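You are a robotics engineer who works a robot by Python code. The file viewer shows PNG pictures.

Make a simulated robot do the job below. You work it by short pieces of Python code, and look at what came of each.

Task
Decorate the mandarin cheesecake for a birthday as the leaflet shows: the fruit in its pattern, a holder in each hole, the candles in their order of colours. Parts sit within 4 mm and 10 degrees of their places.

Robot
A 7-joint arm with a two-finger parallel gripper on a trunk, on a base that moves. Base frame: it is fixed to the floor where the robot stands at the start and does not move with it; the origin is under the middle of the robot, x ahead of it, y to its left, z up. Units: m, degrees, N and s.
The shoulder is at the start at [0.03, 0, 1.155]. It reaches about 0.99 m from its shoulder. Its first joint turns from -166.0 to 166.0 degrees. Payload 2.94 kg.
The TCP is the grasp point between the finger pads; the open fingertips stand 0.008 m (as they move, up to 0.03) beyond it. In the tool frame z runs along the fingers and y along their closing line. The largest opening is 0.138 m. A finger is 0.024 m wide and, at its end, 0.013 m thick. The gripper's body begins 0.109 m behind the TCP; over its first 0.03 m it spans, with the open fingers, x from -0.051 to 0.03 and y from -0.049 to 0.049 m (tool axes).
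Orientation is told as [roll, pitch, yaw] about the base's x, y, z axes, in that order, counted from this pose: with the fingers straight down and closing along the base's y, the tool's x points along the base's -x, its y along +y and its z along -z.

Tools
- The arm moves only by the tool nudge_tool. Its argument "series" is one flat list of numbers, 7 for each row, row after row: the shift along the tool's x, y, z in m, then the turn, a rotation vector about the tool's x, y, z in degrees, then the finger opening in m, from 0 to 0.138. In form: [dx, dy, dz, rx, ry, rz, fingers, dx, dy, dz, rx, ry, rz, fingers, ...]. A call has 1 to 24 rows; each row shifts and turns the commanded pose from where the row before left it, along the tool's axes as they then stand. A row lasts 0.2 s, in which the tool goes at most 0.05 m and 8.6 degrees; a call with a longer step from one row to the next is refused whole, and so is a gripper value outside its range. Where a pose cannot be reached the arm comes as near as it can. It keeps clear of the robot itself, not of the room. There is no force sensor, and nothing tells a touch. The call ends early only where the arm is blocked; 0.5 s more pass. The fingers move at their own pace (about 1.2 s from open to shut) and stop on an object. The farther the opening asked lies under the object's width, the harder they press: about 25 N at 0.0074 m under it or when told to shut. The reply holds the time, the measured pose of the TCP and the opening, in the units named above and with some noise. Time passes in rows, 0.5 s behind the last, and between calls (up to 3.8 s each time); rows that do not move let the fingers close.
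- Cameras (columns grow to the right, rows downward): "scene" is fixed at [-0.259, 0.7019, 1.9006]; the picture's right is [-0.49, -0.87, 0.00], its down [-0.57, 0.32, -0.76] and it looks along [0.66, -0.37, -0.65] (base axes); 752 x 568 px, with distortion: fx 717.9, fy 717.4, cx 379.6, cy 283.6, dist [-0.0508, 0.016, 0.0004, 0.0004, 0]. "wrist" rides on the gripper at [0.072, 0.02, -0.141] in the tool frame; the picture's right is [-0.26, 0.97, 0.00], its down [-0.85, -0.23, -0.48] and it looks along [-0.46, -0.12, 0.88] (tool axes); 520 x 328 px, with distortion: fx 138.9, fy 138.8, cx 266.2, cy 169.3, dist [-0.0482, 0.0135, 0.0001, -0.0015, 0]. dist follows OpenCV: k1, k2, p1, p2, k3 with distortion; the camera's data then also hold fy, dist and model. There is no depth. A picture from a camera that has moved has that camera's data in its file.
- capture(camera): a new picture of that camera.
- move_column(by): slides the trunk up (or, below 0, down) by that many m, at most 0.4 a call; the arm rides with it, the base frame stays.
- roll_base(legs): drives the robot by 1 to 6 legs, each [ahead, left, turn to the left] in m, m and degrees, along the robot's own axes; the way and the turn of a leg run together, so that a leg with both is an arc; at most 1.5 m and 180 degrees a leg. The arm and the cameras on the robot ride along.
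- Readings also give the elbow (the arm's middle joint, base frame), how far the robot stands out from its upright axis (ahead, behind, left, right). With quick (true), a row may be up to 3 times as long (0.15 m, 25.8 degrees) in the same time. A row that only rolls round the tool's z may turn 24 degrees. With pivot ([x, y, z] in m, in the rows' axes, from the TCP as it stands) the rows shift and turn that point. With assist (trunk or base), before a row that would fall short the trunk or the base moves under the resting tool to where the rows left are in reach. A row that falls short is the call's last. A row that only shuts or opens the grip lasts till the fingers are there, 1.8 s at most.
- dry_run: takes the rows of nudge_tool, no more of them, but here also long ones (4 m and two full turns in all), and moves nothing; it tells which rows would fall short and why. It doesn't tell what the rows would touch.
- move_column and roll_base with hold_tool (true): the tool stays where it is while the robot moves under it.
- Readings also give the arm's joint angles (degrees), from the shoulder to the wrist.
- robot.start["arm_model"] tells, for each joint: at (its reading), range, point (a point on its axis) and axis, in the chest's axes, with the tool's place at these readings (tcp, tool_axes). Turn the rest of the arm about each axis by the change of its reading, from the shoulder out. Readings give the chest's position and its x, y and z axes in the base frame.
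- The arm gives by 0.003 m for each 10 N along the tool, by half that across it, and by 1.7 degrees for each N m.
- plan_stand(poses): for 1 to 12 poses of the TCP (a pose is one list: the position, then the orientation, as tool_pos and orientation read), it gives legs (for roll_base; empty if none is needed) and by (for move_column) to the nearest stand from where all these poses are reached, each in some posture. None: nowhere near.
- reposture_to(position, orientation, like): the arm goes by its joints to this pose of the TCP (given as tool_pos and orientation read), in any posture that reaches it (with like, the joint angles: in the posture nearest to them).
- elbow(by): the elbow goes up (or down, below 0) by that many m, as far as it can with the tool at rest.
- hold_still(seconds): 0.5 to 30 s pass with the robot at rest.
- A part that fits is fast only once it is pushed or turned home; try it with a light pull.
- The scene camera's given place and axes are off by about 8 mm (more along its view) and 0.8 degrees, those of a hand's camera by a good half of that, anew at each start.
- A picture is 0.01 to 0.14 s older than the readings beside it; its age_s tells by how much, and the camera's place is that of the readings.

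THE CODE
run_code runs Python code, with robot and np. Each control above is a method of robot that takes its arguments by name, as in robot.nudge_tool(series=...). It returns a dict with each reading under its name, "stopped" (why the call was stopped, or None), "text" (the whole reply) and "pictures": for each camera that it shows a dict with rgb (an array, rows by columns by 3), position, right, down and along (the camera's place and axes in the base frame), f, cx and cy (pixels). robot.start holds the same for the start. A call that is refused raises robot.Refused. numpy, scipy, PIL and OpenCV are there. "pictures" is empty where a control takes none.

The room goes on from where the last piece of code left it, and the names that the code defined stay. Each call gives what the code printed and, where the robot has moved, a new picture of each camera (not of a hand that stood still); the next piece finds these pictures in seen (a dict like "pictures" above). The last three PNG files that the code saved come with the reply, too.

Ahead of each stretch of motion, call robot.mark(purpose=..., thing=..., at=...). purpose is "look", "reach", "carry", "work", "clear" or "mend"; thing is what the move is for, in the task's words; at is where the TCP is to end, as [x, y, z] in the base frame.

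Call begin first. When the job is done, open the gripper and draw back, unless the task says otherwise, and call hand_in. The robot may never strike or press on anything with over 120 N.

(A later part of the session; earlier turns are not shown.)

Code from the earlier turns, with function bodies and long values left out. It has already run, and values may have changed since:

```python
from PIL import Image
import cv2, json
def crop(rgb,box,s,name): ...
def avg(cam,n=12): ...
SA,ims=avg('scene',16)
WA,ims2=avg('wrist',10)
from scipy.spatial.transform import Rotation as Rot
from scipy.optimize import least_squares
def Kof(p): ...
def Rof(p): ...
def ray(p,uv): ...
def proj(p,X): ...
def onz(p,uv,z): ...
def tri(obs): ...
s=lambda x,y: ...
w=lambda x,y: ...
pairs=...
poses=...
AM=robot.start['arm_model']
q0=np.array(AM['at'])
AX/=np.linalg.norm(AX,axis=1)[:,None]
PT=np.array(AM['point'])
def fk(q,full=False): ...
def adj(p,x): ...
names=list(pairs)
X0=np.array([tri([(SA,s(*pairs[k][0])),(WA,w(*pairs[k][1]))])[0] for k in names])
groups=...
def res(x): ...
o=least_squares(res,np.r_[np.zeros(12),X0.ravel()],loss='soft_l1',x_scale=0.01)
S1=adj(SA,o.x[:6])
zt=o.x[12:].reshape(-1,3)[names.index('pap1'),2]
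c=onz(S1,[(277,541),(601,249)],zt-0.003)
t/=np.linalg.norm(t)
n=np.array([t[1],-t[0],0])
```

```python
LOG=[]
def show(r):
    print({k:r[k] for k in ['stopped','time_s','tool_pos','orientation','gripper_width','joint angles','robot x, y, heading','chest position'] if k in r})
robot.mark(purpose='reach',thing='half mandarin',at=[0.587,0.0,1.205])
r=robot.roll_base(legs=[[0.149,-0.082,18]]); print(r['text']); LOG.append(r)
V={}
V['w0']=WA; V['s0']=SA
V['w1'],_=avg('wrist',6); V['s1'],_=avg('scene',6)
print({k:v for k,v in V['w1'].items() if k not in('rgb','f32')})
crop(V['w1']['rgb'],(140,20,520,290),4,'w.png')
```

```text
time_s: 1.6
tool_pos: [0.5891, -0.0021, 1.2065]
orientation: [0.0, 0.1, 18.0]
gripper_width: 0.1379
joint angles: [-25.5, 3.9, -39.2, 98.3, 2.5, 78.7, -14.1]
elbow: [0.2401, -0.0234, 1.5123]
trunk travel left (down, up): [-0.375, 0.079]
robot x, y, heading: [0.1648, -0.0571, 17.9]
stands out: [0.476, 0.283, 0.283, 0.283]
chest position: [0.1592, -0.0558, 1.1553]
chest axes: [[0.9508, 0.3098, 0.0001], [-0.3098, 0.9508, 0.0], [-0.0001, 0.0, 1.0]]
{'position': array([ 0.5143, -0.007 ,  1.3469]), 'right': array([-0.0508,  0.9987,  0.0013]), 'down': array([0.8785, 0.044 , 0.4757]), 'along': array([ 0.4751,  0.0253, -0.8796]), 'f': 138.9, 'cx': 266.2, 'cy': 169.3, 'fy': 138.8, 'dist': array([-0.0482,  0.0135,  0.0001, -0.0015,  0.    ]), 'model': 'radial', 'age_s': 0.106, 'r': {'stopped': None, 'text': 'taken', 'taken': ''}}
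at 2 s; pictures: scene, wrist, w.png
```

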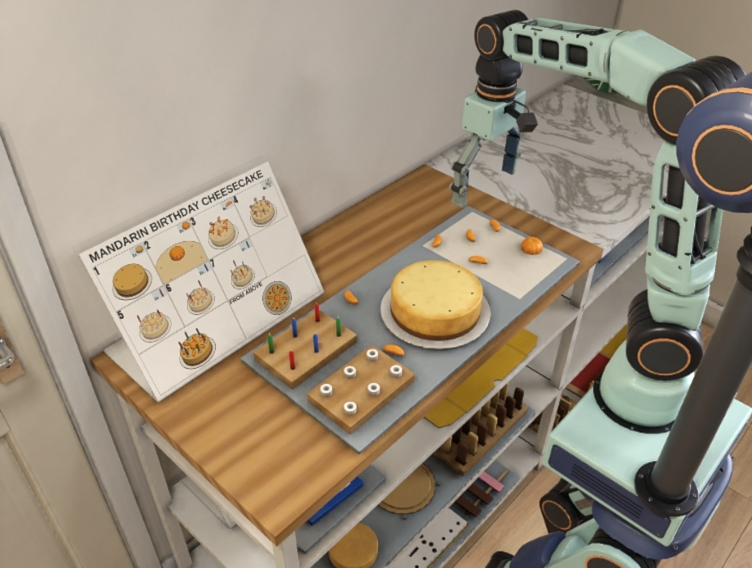

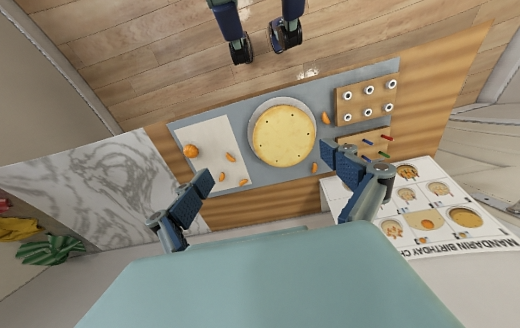

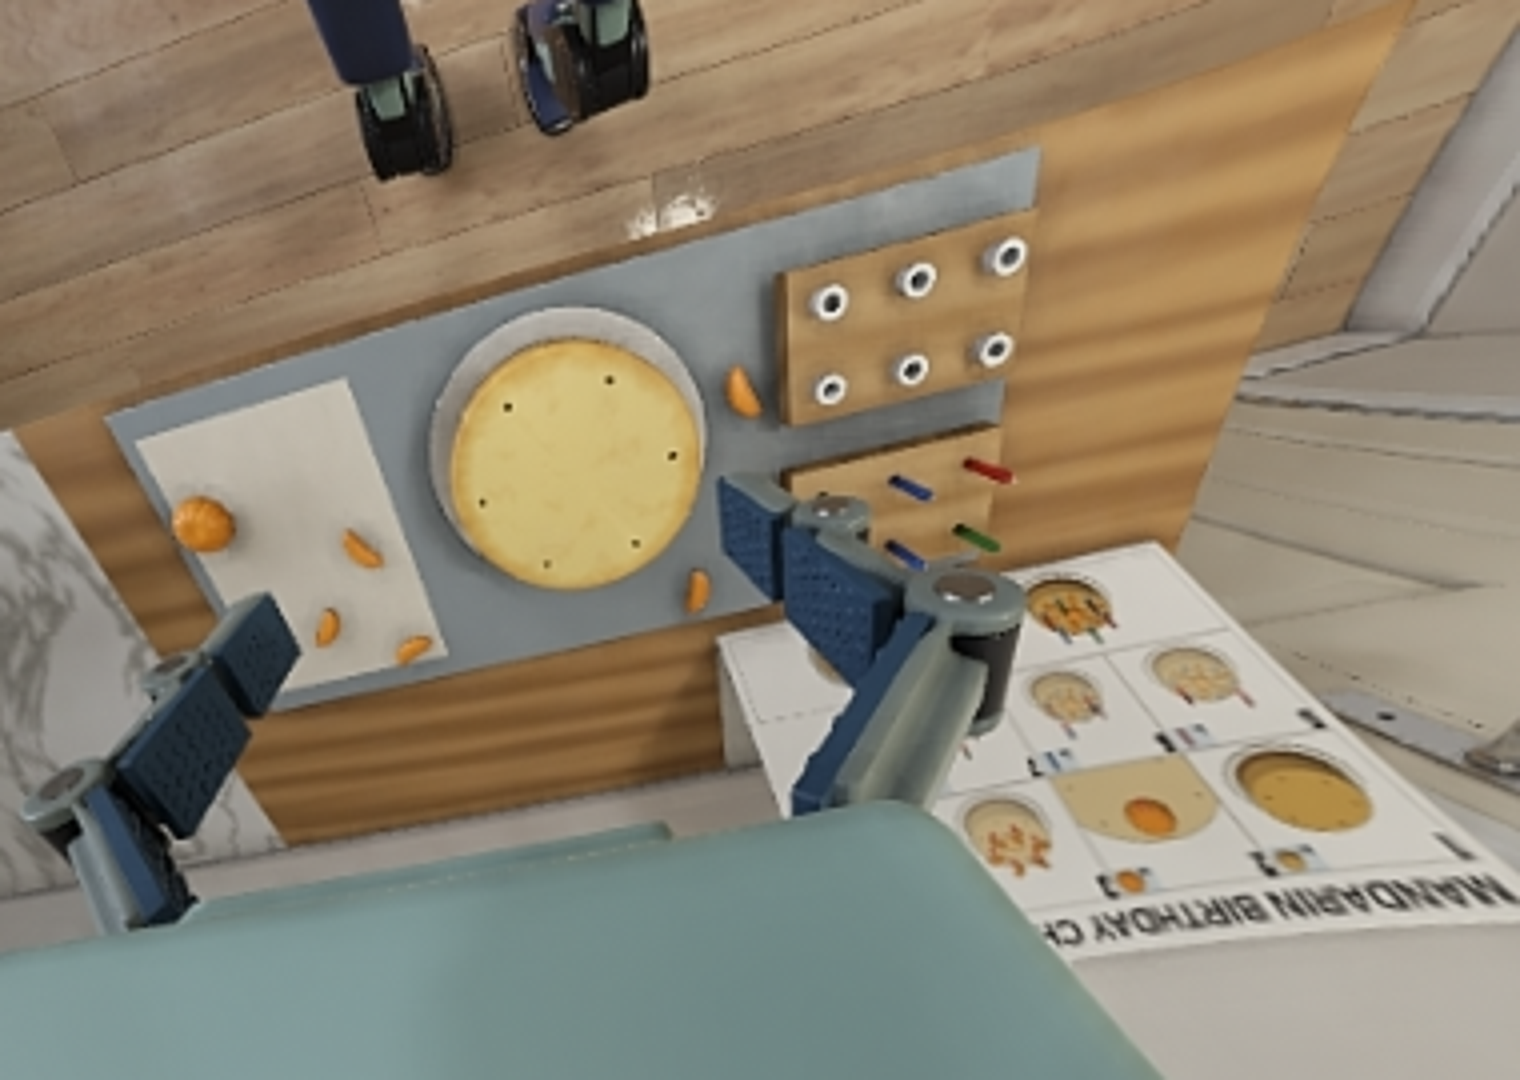

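```python
D0=np.diag([-1.,1,-1])
def Rtool(o): return Rot.from_euler('xyz',o,degrees=True).as_matrix()@D0
def Ryaw(y): return Rtool([0,0,y])
# nominal camera in the tool frame
for v,r in [(V['w0'],robot.start),(V['w1'],LOG[0])]:
    Rt=Rtool(r['orientation']); print(Rt.T@(v['position']-r['tool_pos']), (Rt.T@Rof(v)).T.ravel())
Rt=Rtool(LOG[0]['orientation'])
CAMT=dict(V['w1']); CAMT['position']=np.array([0.072,0.02,-0.141]); CAMT['right'],CAMT['down'],CAMT['along']=(Rt.T@Rof(V['w1'])).T
def onplane(p,uv,ax,val):
    d=ray(p,uv); t=(val-p['position'][ax])/d[:,ax]; return p['position']+d*t[:,None]
def grid(rgb,box,sc,name,step=10,marks=None):
    from PIL import ImageDraw
    im=Image.fromarray(np.clip(rgb,0,255).astype(np.uint8)).crop(box); im=im.resize((int(im.width*sc),int(im.height*sc)),Image.BICUBIC); d=ImageDraw.Draw(im)
    if step:
        for x in range((box[0]//step+1)*step,box[2],step): X=(x-box[0]+.5)*sc; d.line([X,0,X,8],fill='red'); d.text((X+2,8),str(x),fill='red')
        for y in range((box[1]//step+1)*step,box[3],step): Y=(y-box[1]+.5)*sc; d.line([0,Y,8,Y],fill='red'); d.text((10,Y-5),str(y),fill='red')
    if marks is not None:
        for u,v in marks: X=(u-box[0]+.5)*sc; Y=(v-box[1]+.5)*sc; d.ellipse([X-1.5,Y-1.5,X+1.5,Y+1.5],fill=(255,0,255))
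    if name: im.save(name)
    return im
m=proj(CAMT,[[x,y,z] for x in(-.012,.012) for y in (-.069,.069) for z in (0.008,-0.008,-0.02)])
grid(V['w1']['rgb'],(150,120,400,250),6,'w.png',marks=m)
```

```text
[ 0.0712  0.0202 -0.1416] [-0.2639  0.9646  0.0014 -0.8482 -0.2314 -0.4764 -0.4592 -0.1269  0.8792]
[ 0.0729  0.0185 -0.1403] [-0.2603  0.9655 -0.0018 -0.8483 -0.2296 -0.4772 -0.4612 -0.1227  0.8788]
at 2 s; pictures: w.png
```

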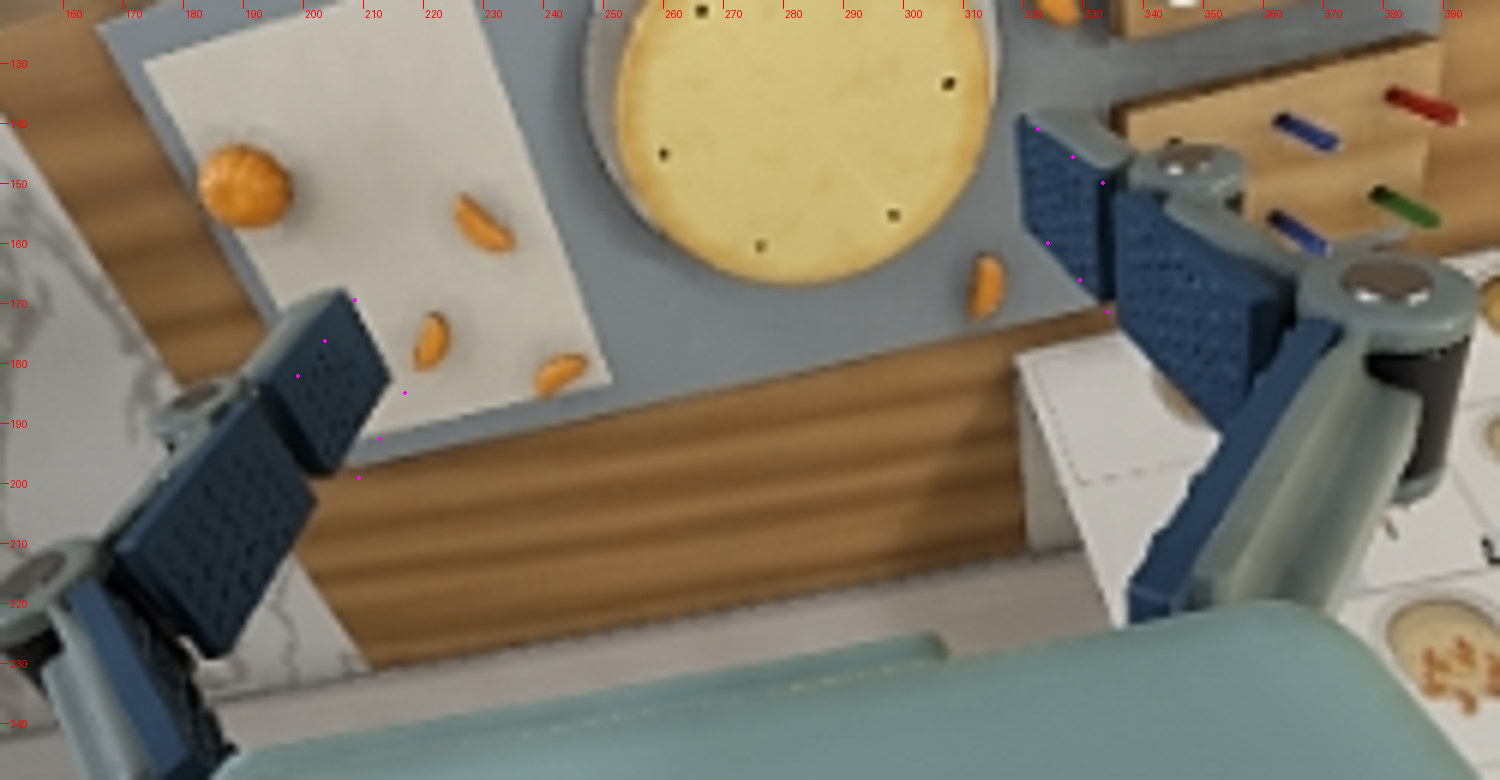

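```python
MNT_R=Rot.from_matrix([Rtool(robot.start['orientation']).T@Rof(V['w0']),Rtool(LOG[0]['orientation']).T@Rof(V['w1'])]).mean().as_matrix()
MNT_P=np.array([0.072,0.0197,-0.141])
def toolfromcam(p):
    R=Rof(p)@MNT_R.T; return p['position']-R@MNT_P,R
def rpy(R): return Rot.from_matrix(R@D0).as_euler('xyz',degrees=True)
p,R=toolfromcam(V['w1']); print(p,rpy(R))
CMD={'p':np.array([0.5883,-0.0025,1.2058]),'R':Ryaw(18.02),'yaw':18.02,'g':0.138}
HIST=[]
def rows_for(seq):
    p=CMD['p'].copy(); R=CMD['R'].copy(); out=[]
    for P_,R_,g in seq:
        out.append(list(R.T@(P_-p))+list(np.degrees(Rot.from_matrix(R.T@R_).as_rotvec()))+[g]); p=np.array(P_); R=R_
    return out
def run(seq,yaw=None,dry=False):
    rows=rows_for(seq)
    if dry: return robot.dry_run(series=[float(x) for r in rows[:24] for x in r])['text']
    for i in range(0,len(rows),24):
        ch=rows[i:i+24]
        r=robot.nudge_tool(series=[float(x) for q in ch for x in q])
        last=seq[i+len(ch)-1]; CMD['p']=np.array(last[0],float); CMD['R']=last[1]; CMD['g']=last[2]
        if r['stopped']: print('STOPPED',r['text']); break
    if yaw is not None: CMD['yaw']=yaw
    HIST.append((CMD['p'].copy(),CMD['R'].copy(),{k:v for k,v in r.items() if k!='pictures'}))
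    print('t',r['time_s'],'rows',len(rows),'cmd',CMD['p'],'err mm',((np.array(r['tool_pos'])-CMD['p'])*1000).round(1),'ori',r['orientation'],'w',r['gripper_width'],'q',r['joint angles'])
    return r
def dense(pts,rad):
    pts=[np.array(p,float) for p in pts]; out=[pts[0]]
    for i in range(1,len(pts)-1):
        a,b,c=pts[i-1:i+2]; la=np.linalg.norm(b-a); lc=np.linalg.norm(c-b)
        ra=min(rad,la*(0.75 if i==1 else 0.5)); rc=min(rad,lc*(0.75 if i==len(pts)-2 else 0.5))
        A=b+(a-b)/max(la,1e-9)*ra; C=b+(c-b)/max(lc,1e-9)*rc
        out+=list(np.linspace(out[-1],A,20)[1:]); out+=[(1-t)**2*A+2*t*(1-t)*b+t*t*C for t in np.linspace(0,1,20)[1:]]
    out+=list(np.linspace(out[-1],pts[-1],20)[1:]); out=np.array(out)
    sl=np.r_[0,np.cumsum(np.linalg.norm(np.diff(out,axis=0),axis=1))]
    u=np.linspace(0,sl[-1],400); return np.c_[[np.interp(u,sl,out[:,k]) for k in range(3)]].T,u
def plan(pts,yaw=None,g=None,v=0.046,w=8.3,rad=0.05,yw=(0.,0.),gs=0.,ease=(1.5,2.),g0=None):
    """yw: metres at the start and the end in which the hand does not turn; gs: metres before the fingers start"""
    yaw=CMD['yaw'] if yaw is None else yaw; g=CMD['g'] if g is None else g; g0=CMD['g'] if g0 is None else g0
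    Pd,u=dense([CMD['p']]+list(pts),rad); Lh=u[-1]
    f=np.clip((u-yw[0])/max(Lh-yw[0]-yw[1],1e-6),0,1); f=0.6*f+0.4*f*f*(3-2*f)
    Y=CMD['yaw']+(yaw-CMD['yaw'])*f
    m=np.r_[0,np.cumsum(np.maximum(np.diff(u)/v,np.abs(np.diff(Y))/w))]
    N=int(np.ceil(m[-1]))
    while True:
        k=np.arange(N)+.5; sp=np.minimum(1,np.minimum((k+.25)/(ease[0]+.25),(N-k+.25)/(ease[1]+.25)))
        if sp.sum()>=m[-1]: break
        N+=1
    mm=np.cumsum(sp)/sp.sum()*m[-1]; uu=np.interp(mm,m,u)
    return [(np.array([np.interp(x,u,Pd[:,k]) for k in range(3)]),Ryaw(np.interp(x,u,Y)),g if x>=gs else g0) for x in uu],yaw
def go(pts,dry=False,**k):
    seq,yaw=plan(pts,**k); return run(seq,yaw,dry)
def grip(g): return run([(CMD['p'],CMD['R'],g)])
def snap(name,scene=False,n=4):
    q,_=avg('wrist',n); q['cmd']=(CMD['p'].copy(),CMD['R'].copy()); q['width']=HIST[-1][2]['gripper_width']; q['read']=HIST[-1][2]; V[name]=q
    p,R=toolfromcam(q); print(name,'cam-tool err mm',((p-CMD['p'])*1000).round(1),'rpy',rpy(R).round(2))
    if scene: V['s'+name]=avg('scene',n)[0]
    return q
tgt=[0.695,-0.257,1.0]
print(go([[0.68,-0.22,1.10],tgt],g=0.08,dry=True))
robot.mark(purpose='reach',thing='half mandarin',at=tgt)
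go([[0.68,-0.22,1.10],tgt],g=0.08,rad=0.1)
q=snap('w2',True)
grid(q['rgb'],(170,40,470,240),5,'w.png')
```

```text
[ 0.5887 -0.0032  1.2058] [ 0.0801  0.0518 18.1045]
every row is in reach
t 4.1 rows 10 cmd [ 0.695 -0.257  1.   ] err mm [ 2.3  0.3 -0.7] ori [0.0, 0.0, 18.2] w 0.08 q [15.3, 40.4, -37.6, 87.2, 26.7, 61.7, -59.3]
w2 cam-tool err mm [1.4 0.4 0.8] rpy [ 0.13  0.24 18.11]
at 4 s; pictures: scene, wrist, w.png
```

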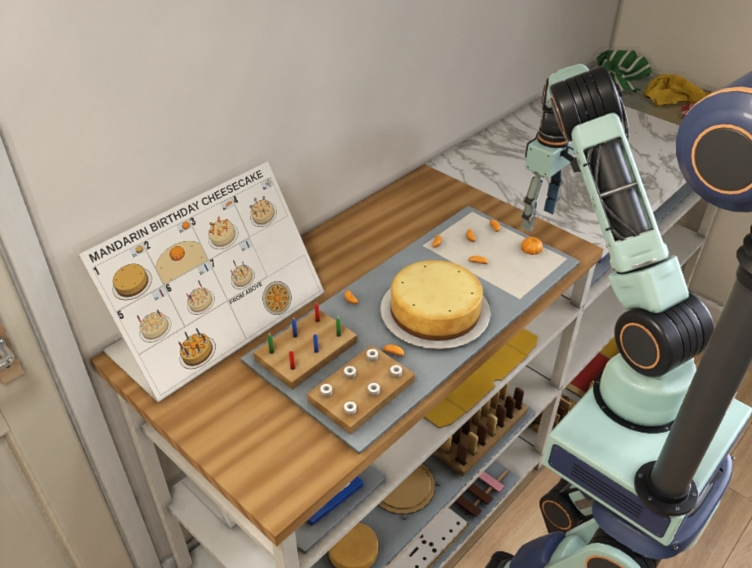

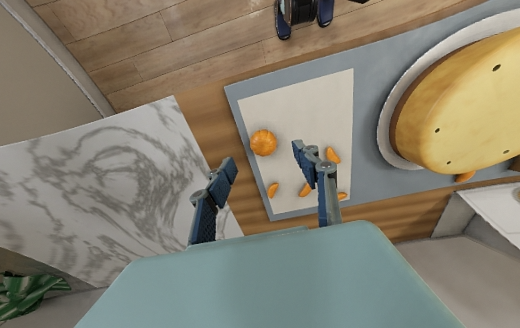

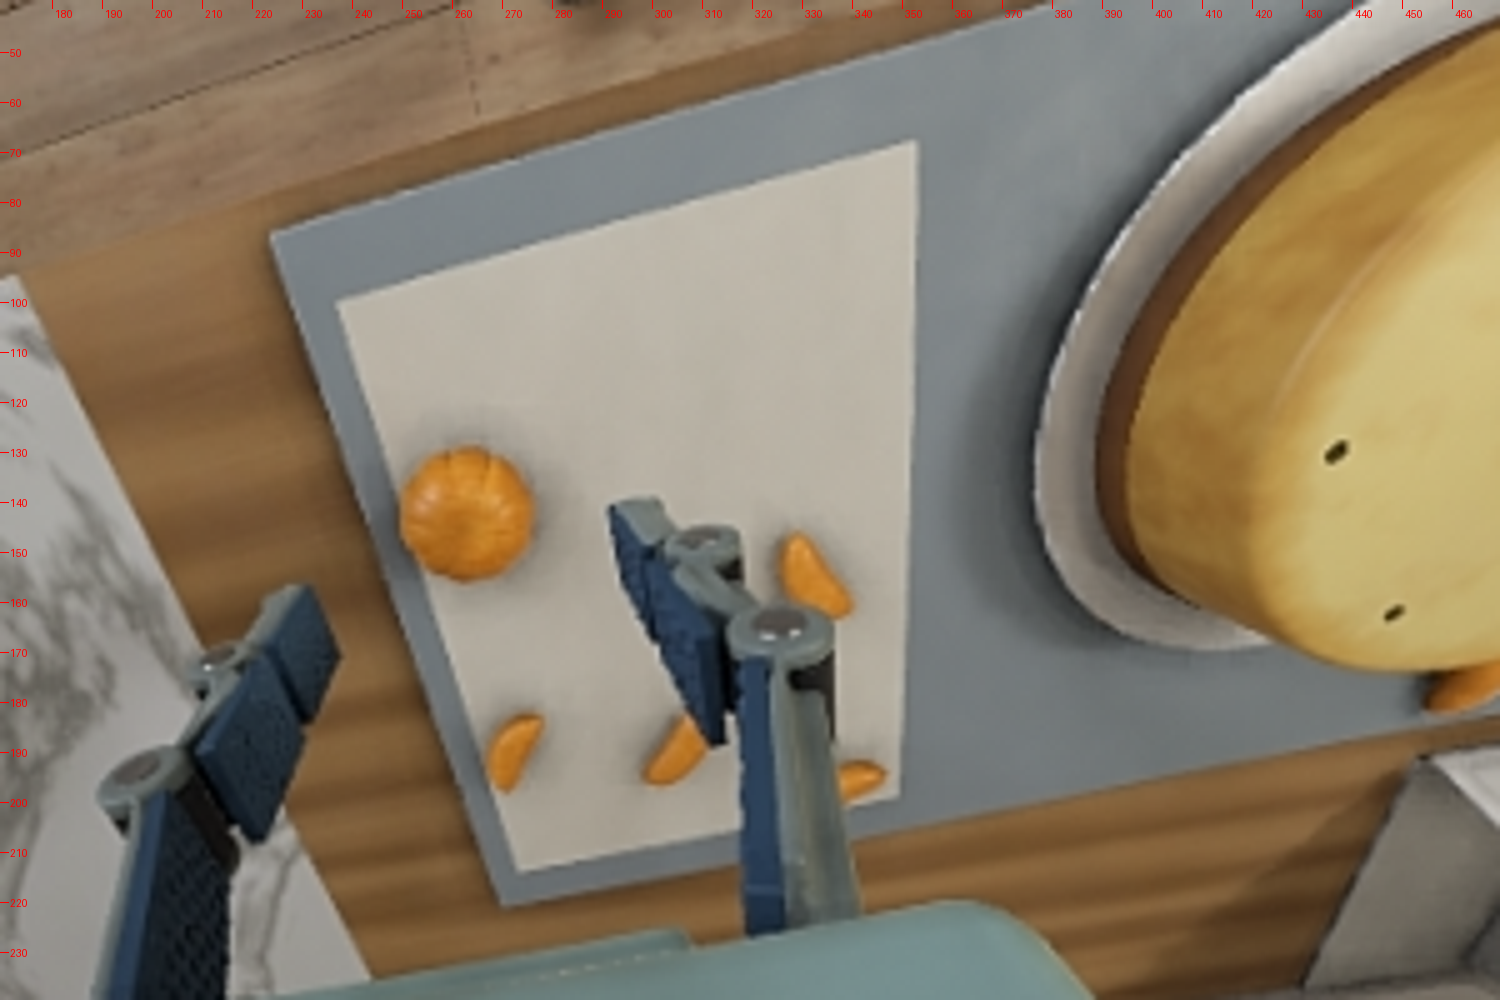

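```python
from scipy.ndimage import map_coordinates, gaussian_filter
def gray(p): return p['f32']@np.array([.3,.5,.2],np.float32)
def darkspot(p,uv,rad=3,search=3):
    G=p['f32'][...,:2].mean(2); u,v=int(round(uv[0])),int(round(uv[1]))
    if u<rad+search+2 or v<rad+search+2 or u>G.shape[1]-rad-search-3 or v>G.shape[0]-rad-search-3: return None
    W=gaussian_filter(G,0.7)[v-search:v+search+1,u-search:u+search+1]; j,i=np.unravel_index(W.argmin(),W.shape); u+=i-search; v+=j-search
    W=G[v-rad:v+rad+1,u-rad:u+rad+1]; b=np.r_[W[0],W[-1],W[:,0],W[:,-1]]; bg=np.median(b)
    if b.min()<0.78*bg or W.min()>0.8*bg: return None
    c=p['f32'][v-rad,u-rad]
    if not(c[0]>1.25*c[2] and c[1]>0.8*c[0]): return None
    Wt=np.clip(bg*0.93-W,0,None); yy,xx=np.mgrid[-rad:rad+1,-rad:rad+1]
    return np.array([u+(Wt*xx).sum()/Wt.sum(),v+(Wt*yy).sum()/Wt.sum()])
def undist(p,uv): return cv2.undistortPointsIter(np.array(uv,float).reshape(-1,1,2),Kof(p),np.array(p['dist'],float),None,None,(3,100,1e-10)).reshape(-1,2)
def redist(p,n):
    q=dict(p); q['position']=np.zeros(3); q['right'],q['down'],q['along']=np.eye(3); return proj(q,np.c_[n,np.ones(len(n))])
def edgepts(p,pc,A,B,inside,G,srch=3.5,n=40,thr=8):
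    ts=np.linspace(0.04,0.96,n); U=proj(pc,A+np.outer(ts,B-A)); U2=proj(pc,A+np.outer(ts+1e-3,B-A)); ci=proj(pc,inside)[0]; out=[]
    for a,b in zip(U,U2):
        if not(6<a[0]<G.shape[1]-7 and 6<a[1]<G.shape[0]-7): continue
        t=(b-a)/np.linalg.norm(b-a); nn=np.array([-t[1],t[0]]); nn*=np.sign(nn@(ci-a))
        ss=np.arange(-srch,srch+.01,0.1); pr=map_coordinates(G,[a[1]+ss*nn[1],a[0]+ss*nn[0]],order=3,prefilter=False)
        d=np.gradient(pr,0.1); k=d.argmax()
        if 3<k<len(ss)-4 and d[k]>thr: out.append(a+ss[k]*nn)
    return np.array(out)
def rectcorners(p,pc,C,srch=3.5):
    G=gray(p); lines=[]; cover=[]
    for i in range(4):
        E=edgepts(p,pc,C[i],C[(i+1)%4],C.mean(0),G,srch)
        if len(E)<12: lines.append(None); continue
        N=undist(p,E); best=None; rs=np.random.RandomState(0)
        for it in range(80):
            a,b=N[rs.choice(len(N),2,replace=False)]; l=np.cross(np.r_[a,1],np.r_[b,1]); l/=np.linalg.norm(l[:2]); inl=np.abs(N@l[:2]+l[2])*p['f']<0.3
            if best is None or inl.sum()>best.sum(): best=inl
        if best.sum()<14: lines.append(None); continue
        M=N[best]; c=M.mean(0); nn=np.linalg.svd(M-c)[2][1]; lines.append(np.r_[nn,-nn@c])
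    out={}
    for i in range(4):
        if lines[i] is not None and lines[i-1] is not None:
            x=np.cross(lines[i],lines[i-1]); out[i]=redist(p,[x[:2]/x[2]])[0]
    return out
PTS={k:X for k,X in zip(names,o.x[12:].reshape(-1,3)) if k[:3]=='pap' or k[0] in'h'}
PTS['h5']=onz(S1,s(735,460),0.9485)[0]; PTS['h6']=onz(S1,s(879,483),0.9485)[0]
CAL={'s':o.x[:6].copy(),'w':o.x[6:12].copy(),'v':{}}
def camof(name):
    p=V[name]
    if name[0]=='s': return adj(p,CAL['s'])
    return wcam(p,CAL['w'],CAL['v'].get(name,np.zeros(6)))
def wcam(p,he,dv):
    tp,tR=p['tool']; tp=tp+dv[:3]; tR=Rot.from_rotvec(dv[3:]).as_matrix()@tR
    q=dict(p); q['position']=tp+tR@(MNT_P+MNT_R@he[:3]); q['right'],q['down'],q['along']=(tR@MNT_R@Rot.from_rotvec(he[3:]).as_matrix()).T; return q
def tcam(he=None):
    p=dict(V['w1']); p['tool']=(np.zeros(3),np.eye(3)); return wcam(p,CAL['w'] if he is None else he,np.zeros(6))
def settool(name,r):
    a,Ra=toolfromcam(V[name]); V[name]['tool']=((a+np.array(r['tool_pos']))/2,Rot.from_matrix([Ra,Rtool(r['orientation'])]).mean().as_matrix())
settool('w0',robot.start); settool('w1',LOG[0]); settool('w2',HIST[-1][2])
OBS={}
def measure(name,search=4,paper=True):
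    p=V[name]; pc=camof(name); ob={}
    for k in ['h%d'%i for i in range(1,7)]:
        c=(PTS[k]-pc['position'])@Rof(pc)
        if c[2]<0.03: continue
        rad=int(np.clip(round(0.0022*p['f']/c[2]*1.3+2),3,9))
        d=darkspot(p,proj(pc,PTS[k])[0],rad,search)
        if d is not None: ob[k]=d
    if paper:
        for i,c in rectcorners(p,pc,np.array([PTS['pap%d'%i] for i in range(1,5)]),search+.5).items(): ob['pap%d'%(i+1)]=c
    OBS[name]=ob; print(name,{k:(v-proj(pc,PTS[k])[0]).round(1).tolist() for k,v in ob.items()})
for nme in ['s0','w0','w1','w2']: measure(nme)
ims=[grid(V['w1']['f32'],(195,160,225,195),14,None,5),grid(V['w1']['f32'],(310,130,340,165),14,None,5),grid(V['w2']['f32'],(218,148,248,183),14,None,5),grid(V['w2']['f32'],(282,132,312,167),14,None,5)]
def tile(ims,name,nc=None):
    nc=nc or len(ims); W=max(i.width for i in ims); Hh=max(i.height for i in ims); T=Image.new('RGB',(W*nc,Hh*((len(ims)+nc-1)//nc)))
    for k,i in enumerate(ims): T.paste(i,(W*(k%nc),Hh*(k//nc)))
    T.save(name)
tile(ims,'t.png')
```

```text
s0 {'h1': [0.1, 0.1], 'h2': [0.3, 0.0], 'h3': [-0.0, 0.1], 'h4': [0.1, 0.2], 'h5': [0.0, 0.0], 'h6': [0.1, 0.2], 'pap1': [-0.1, 0.1], 'pap2': [0.5, 0.4], 'pap3': [0.1, 0.5], 'pap4': [-0.5, 0.0]}
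w0 {'h1': [0.3, 0.2], 'pap1': [-0.2, 0.4], 'pap2': [-0.3, 0.2], 'pap3': [0.2, -0.1], 'pap4': [0.2, 0.1]}
w1 {'h1': [-0.3, 0.4], 'h2': [-0.5, 0.5], 'h3': [-0.4, 0.4], 'h5': [-0.4, 0.4], 'h6': [-0.4, 0.3], 'pap1': [-0.8, 0.6], 'pap2': [-1.1, 0.2], 'pap3': [-0.3, -0.1], 'pap4': [-0.3, 0.4]}
w2 {'h2': [0.2, 2.5], 'h3': [0.3, 2.1], 'h4': [0.3, 1.9], 'pap1': [-0.1, 1.9], 'pap2': [0.1, 1.6], 'pap3': [2.0, 1.3], 'pap4': [0.9, 1.7]}
at 4 s; pictures: t.png
```

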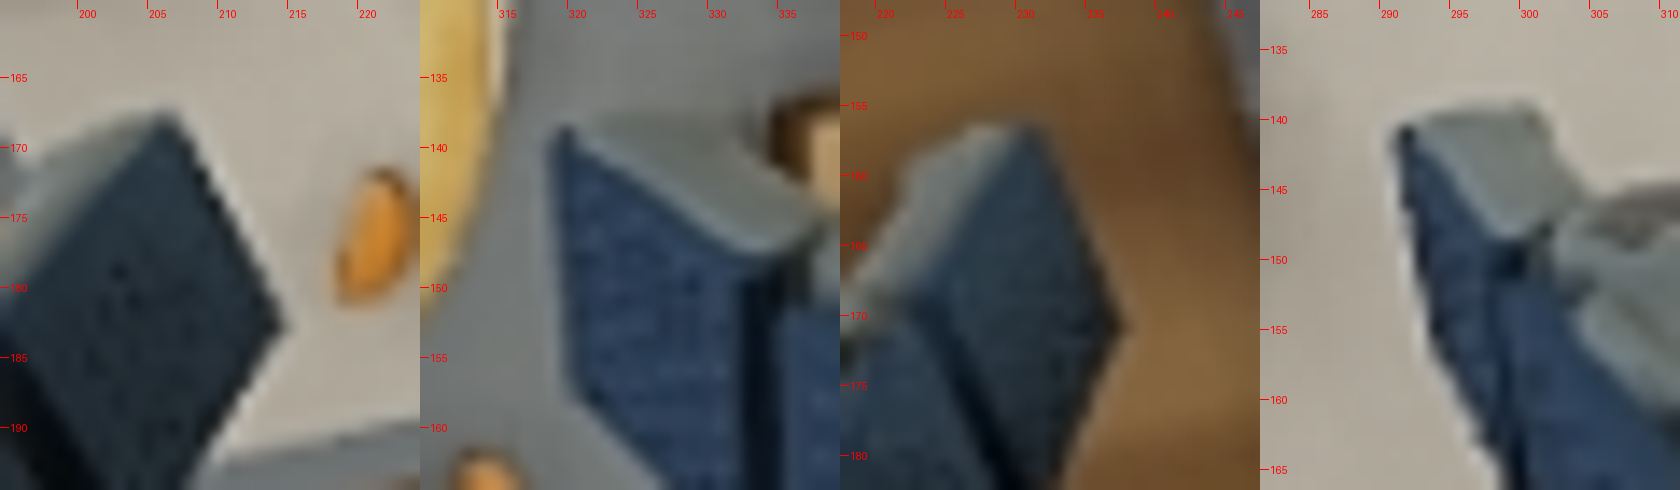

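```python
TIPS=[(0.1379,{(1,-1):(206.7,167.3),(-1,-1):(214.8,182.8),(1,1):(318.7,138.3),(-1,1):(319.9,157.3)}),
      (0.080,{(1,-1):(231.0,156.3),(-1,-1):(237.9,170.9),(1,1):(291.0,140.7),(-1,1):(293.0,157.0)})]
SIG={}
def BA(verbose=True,tipw=0.6,sp=0.0006,sr=0.08):
    vn=[k for k in OBS if k[0]!='s']; pn=sorted({k for o_ in OBS.values() for k in o_})
    x0=np.r_[CAL['s'],CAL['w'],np.concatenate([CAL['v'].get(k,np.zeros(6)) for k in vn]),np.concatenate([PTS[k] for k in pn]),np.full(len(TIPS),0.015)]
    a=12+6*len(vn); b=a+3*len(pn); ix={k:i for i,k in enumerate(pn)}
    def res(x,detail=False):
        X=x[a:b].reshape(-1,3); r=[]; det={}
        for nme,ob in OBS.items():
            if not ob: continue
            if nme[0]=='s': pc=adj(V[nme],x[:6])
            else: i=vn.index(nme); pc=wcam(V[nme],x[6:12],x[12+6*i:18+6*i])
            ks=list(ob); e=proj(pc,X[[ix[k] for k in ks]])-np.array([ob[k] for k in ks]); det[nme]=e
            r.append((e/np.array([SIG.get(k[:1],0.25) for k in ks])[:,None]).ravel())
        tc=tcam(x[6:12])
        for j,(wd,cs) in enumerate(TIPS):
            e=proj(tc,[[sx*0.012,sy*wd/2,x[b+j]] for sx,sy in cs])-np.array(list(cs.values())); r.append(e.ravel()/tipw); det['tip%.3f'%wd]=e
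        r.append([(x[b]-0.008)/0.0007])
        r+=[x[:3]/[.005,.005,.009],x[3:6]/np.radians(.5),x[6:9]/.003,x[9:12]/np.radians(.35)]
        dv=x[12:a].reshape(-1,6); r+=[dv[:,:3].ravel()/sp,dv[:,3:].ravel()/np.radians(sr)]
        for pre in ['pap','h','H']:
            ii=[ix[k] for k in pn if k.startswith(pre)]
            if ii: r.append((X[ii,2]-X[ii,2].mean())/0.0002)
        hs=X[[ix['h%d'%i] for i in range(1,7)]]; zc=hs[:,0]+1j*hs[:,1]; zc=zc-zc.mean(); rt=zc*np.exp(-1j*np.pi/3*np.arange(6)); e=rt-rt.mean(); r+=[e.real/0.0002,e.imag/0.0002]
        if detail: return det
        return np.concatenate(r)
    o=least_squares(res,x0,loss='soft_l1',f_scale=2,x_scale=0.01,max_nfev=30); x=o.x
    CAL['s']=x[:6]; CAL['w']=x[6:12]
    for i,k in enumerate(vn): CAL['v'][k]=x[12+6*i:18+6*i]
    for k in pn: PTS[k]=x[a+3*ix[k]:a+3*ix[k]+3]
    CAL['tip']=list(zip([t[0] for t in TIPS],x[b:]))
    sd=np.sqrt(np.diag(np.linalg.inv(o.jac.T@o.jac)))
    print('cost',round(o.cost,1),'scene',(x[:3]*1e3).round(1),np.degrees(x[3:6]).round(2),'wrist',(x[6:9]*1e3).round(1),np.degrees(x[9:12]).round(2),'sd',(sd[6:9]*1e3).round(1),np.degrees(sd[9:12]).round(2))
    print('cam in tool',tcam()['position'],'tips',[(w_,round(z_,4)) for w_,z_ in CAL['tip']])
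    if verbose:
        for k,e in res(x,True).items(): print(k,'rms',np.sqrt((e**2).mean()).round(2),(np.r_[CAL['v'][k][:3]*1e3,np.degrees(CAL['v'][k][3:])].round(2) if k in CAL['v'] else e.round(1).tolist() if k[0]=='t' else ''))
        for k in pn: print(k,PTS[k],(sd[a+3*ix[k]:a+3*ix[k]+3]*1e3).round(1))
    hs=np.array([PTS['h%d'%i] for i in range(1,7)]); CAL['cake']=hs.mean(0); d=hs-hs.mean(0)
    print('cake',CAL['cake'],'r',np.linalg.norm(d,axis=1).mean().round(4),'ang',np.degrees(np.arctan2(d[:,1],d[:,0])).round(1))
BA()
```

```text
cost 8.0 scene [0.3 4.3 0.4] [ 0.03  0.46 -0.2 ] wrist [ 3.4  2.5 -2.3] [-0.17  0.32  0.07] sd [0.5 0.6 1. ] [0.14 0.11 0.14]
cam in tool [ 0.0701  0.0227 -0.1442] tips [(0.1379, np.float64(0.0081)), (0.08, np.float64(0.0259))]
s0 rms 0.07 
w0 rms 0.06 [ 0.13 -0.22 -0.02 -0.02 -0.01  0.  ]
w1 rms 0.06 [ 0.26  0.29  0.13  0.02 -0.03  0.03]
w2 rms 0.05 [-0.36 -0.08 -0.07 -0.01  0.04 -0.02]
tip0.138 rms 0.23 [[-0.2, -0.1], [-0.0, -0.2], [-0.3, 0.4], [0.3, 0.2]]
tip0.080 rms 0.43 [[0.2, -0.5], [-0.3, 0.1], [-0.3, -0.3], [0.9, 0.3]]
h1 [0.5813 0.0041 0.9542] [0.9 0.7 1.4]
h2 [ 0.6508 -0.0114  0.9542] [0.9 0.7 1.4]
h3 [0.6988 0.0411 0.9542] [1.  0.8 1.4]
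h4 [0.6774 0.1089 0.9542] [1.  0.9 1.4]
h5 [0.6081 0.1244 0.9542] [1.  0.9 1.4]
h6 [0.56   0.072  0.9542] [0.9 0.8 1.4]
pap1 [ 0.8918 -0.2233  0.8876] [1.5 1.  1.5]
pap2 [ 0.6331 -0.3043  0.8876] [0.9 0.9 1.5]
pap3 [ 0.576  -0.1228  0.8876] [0.9 0.7 1.5]
pap4 [ 0.8343 -0.0413  0.8877] [1.3 0.9 1.5]
cake [0.6294 0.0565 0.9542] r 0.0711 ang [-132.6  -72.5  -12.5   47.5  107.4  167.5]
at 4 s; pictures: none, as the robot has not moved
```

```python
def around(name,X,half,sc,marks=None,step=0):
    pc=camof(name); u,v=proj(pc,X)[0]; u=int(round(u)); v=int(round(v))
    return grid(V[name]['f32'],(u-half,v-half,u+half,v+half),sc,None,step,None if marks is None else proj(pc,marks))
def orange(p):
    f=p['f32']; return (f[...,0]-f[...,2])/(f[...,0]+f[...,2]+10)
def contour(name,X,half,level=None,fn=orange,up=8):
    pc=camof(name); u,v=proj(pc,X)[0]; u0=max(int(u)-half,0); v0=max(int(v)-half,0)
    f=V[name]['f32'][v0:v0+2*half,u0:u0+2*half]
    O=cv2.resize((f[...,0]-f[...,2]) if fn is orange else fn(f),None,fx=up,fy=up,interpolation=cv2.INTER_CUBIC)
    cu,cv_=(u-u0+.5)*up-.5,(v-v0+.5)*up-.5
    if level is None:
        hi=np.median(O[int(cv_)-up:int(cv_)+up,int(cu)-up:int(cu)+up]); lo=np.median(np.r_[O[0],O[-1],O[:,0],O[:,-1]]); level=lo+(hi-lo)*0.42
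    cs,_=cv2.findContours((O>level).astype(np.uint8),cv2.RETR_EXTERNAL,cv2.CHAIN_APPROX_NONE)
    c=max(cs,key=lambda c:cv2.pointPolygonTest(c,(float(cu),float(cv_)),True))[:,0,:].astype(float)
    return (c+.5)/up-.5+[u0,v0]
DIRS=np.array([[np.cos(a),np.sin(a)] for a in np.linspace(0,2*np.pi,24,endpoint=False)])
def support(U): return (U@DIRS.T).max(0)
def dome(x,z0):
    cx,cy,R,H,h0=x; ph=np.linspace(0,2*np.pi,48,endpoint=False); th=np.linspace(0,np.pi/2,12)
    pr=[(R,0)]+[(R*np.cos(t),h0+(H-h0)*np.sin(t)) for t in th]
    return np.array([[cx+r*np.cos(a),cy+r*np.sin(a),z0+z] for r,z in pr for a in ph])
ZP=PTS['pap1'][2]
M0=np.array([0.698,-0.252,0.90]); vs=['s0','w0','w1','w2']
cs={k:contour(k,M0,20 if k in('s0','w2') else 12) for k in vs}
om=least_squares(lambda x:np.concatenate([support(proj(camof(k),dome(x,ZP)))-support(cs[k]) for k in vs]),[0.698,-0.252,0.022,0.028,0.008],x_scale=0.01,loss='soft_l1',f_scale=.3)
print(om.x,np.abs(om.fun).reshape(4,-1).mean(1))
ims=[around(k,M0,20,10) for k in vs]+[around(k,X,20,10) for k,X in [('s0',[0.72,-0.118,0.893]),('w2',[0.72,-0.118,0.893]),('s0',[0.585,0.19,0.893]),('w1',[0.585,0.19,0.893])]]
tile(ims,'t.png',4)
```

```text
[ 0.7035 -0.2574  0.0241  0.0285  0.006 ] [0.3711 0.2056 0.1687 0.2285]
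at 4 s; pictures: t.png
```

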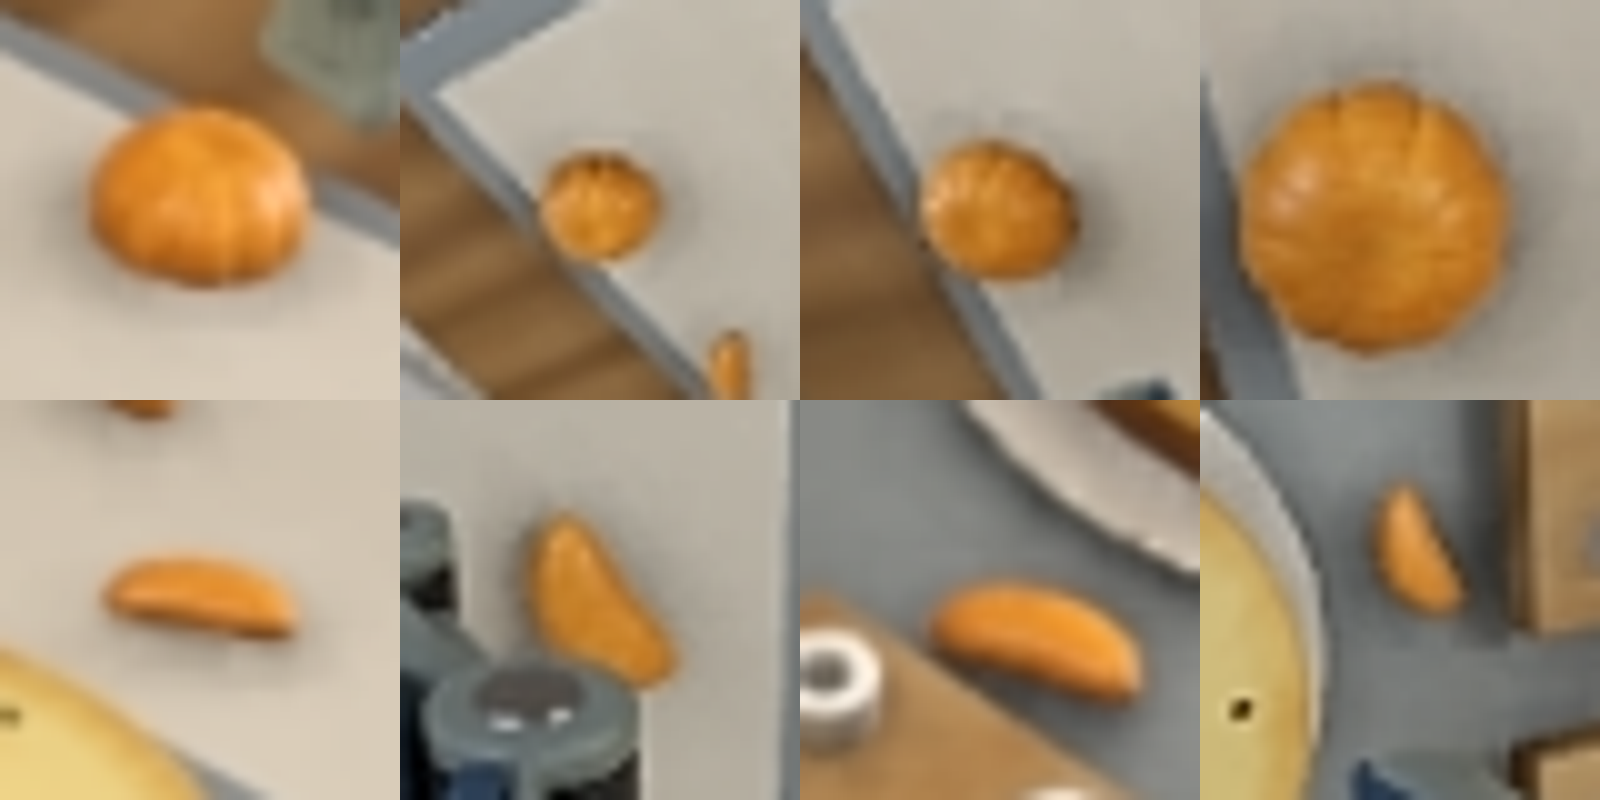

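```python
CMD['p']=CMD['p']+[0.0011,0.0002,0.0002]; OFFS=[(len(HIST),np.array([0.0011,0.0002,0.0002]))]
tgt=[0.7035,-0.2574,0.9205]
robot.mark(purpose='reach',thing='half mandarin',at=tgt)
go([[0.7035,-0.2574,0.965],tgt],g=0.066,v=0.03)
q=snap('w3'); settool('w3',HIST[-1][2]); measure('w3')
grid(q['rgb'],(200,100,340,210),8,'w.png',marks=proj(camof('w3'),dome(om.x,ZP)[:48]))
```

```text
t 5.5 rows 5 cmd [ 0.7035 -0.2574  0.9205] err mm [ 0.8  1.3 -0.5] ori [0.0, 0.0, 18.2] w 0.066 q [17.2, 48.2, -34.5, 88.0, 31.5, 53.9, -61.9]
w3 cam-tool err mm [1.5 1.2 0.5] rpy [ 0.18  0.15 18.25]
w3 {'pap2': [0.0, -0.4], 'pap3': [2.1, -1.4]}
at 6 s; pictures: scene, wrist, w.png
```

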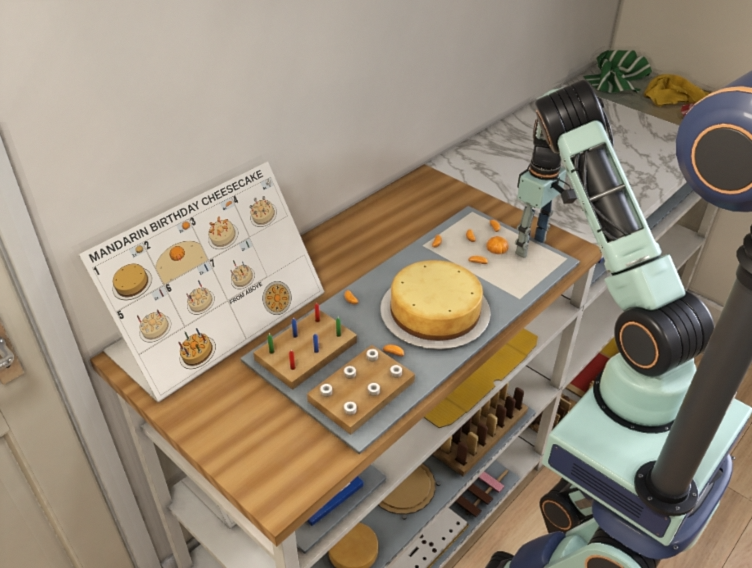

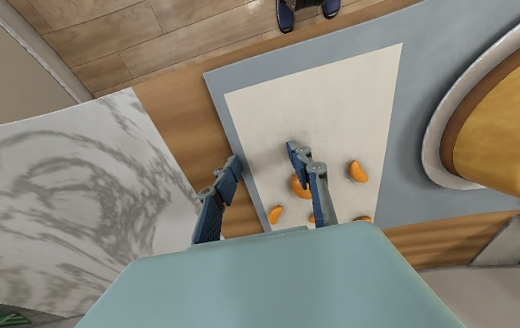

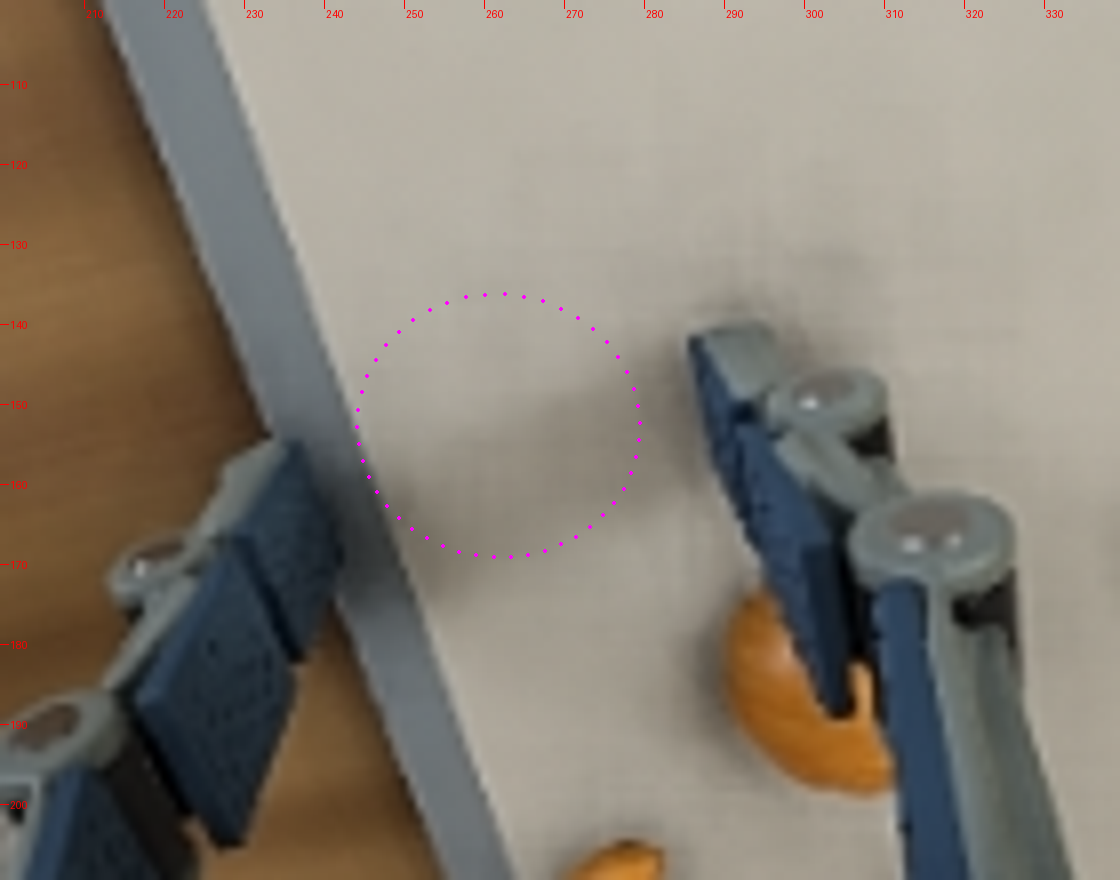

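```python
V['s3']=avg('scene',8)[0]
del OBS['w3']
d=np.abs(V['s3']['f32']-V['s1']['f32']).mean(2)
tile([grid(V['s1']['f32'],(410,190,590,300),5,None),grid(V['s3']['f32'],(410,190,590,300),5,None),grid(V['sw2']['f32'],(410,190,590,300),5,None),grid(np.dstack([d*5]*3),(230,190,590,460),2,None,0)],'t.png',2)
M1=onz(camof('s3'),(497,244),0.90)[0]; c3=contour('s3',M1,18)
c0=cs['s0']
f=lambda c,nm:least_squares(lambda x:support(proj(camof(nm),dome(np.r_[x,om.x[2:]],ZP)))-support(c),M1[:2],x_scale=.01)
a=f(c3,'s3'); b=f(c0,'s0'); print(a.x,np.abs(a.fun).mean(),b.x,np.abs(b.fun).mean(),om.x)
```

```text
[ 0.7442 -0.1888] 0.39517306911295913 [ 0.7045 -0.2588] 0.24969679781132026 [ 0.7035 -0.2574  0.0241  0.0285  0.006 ]
at 6 s; pictures: t.png
```

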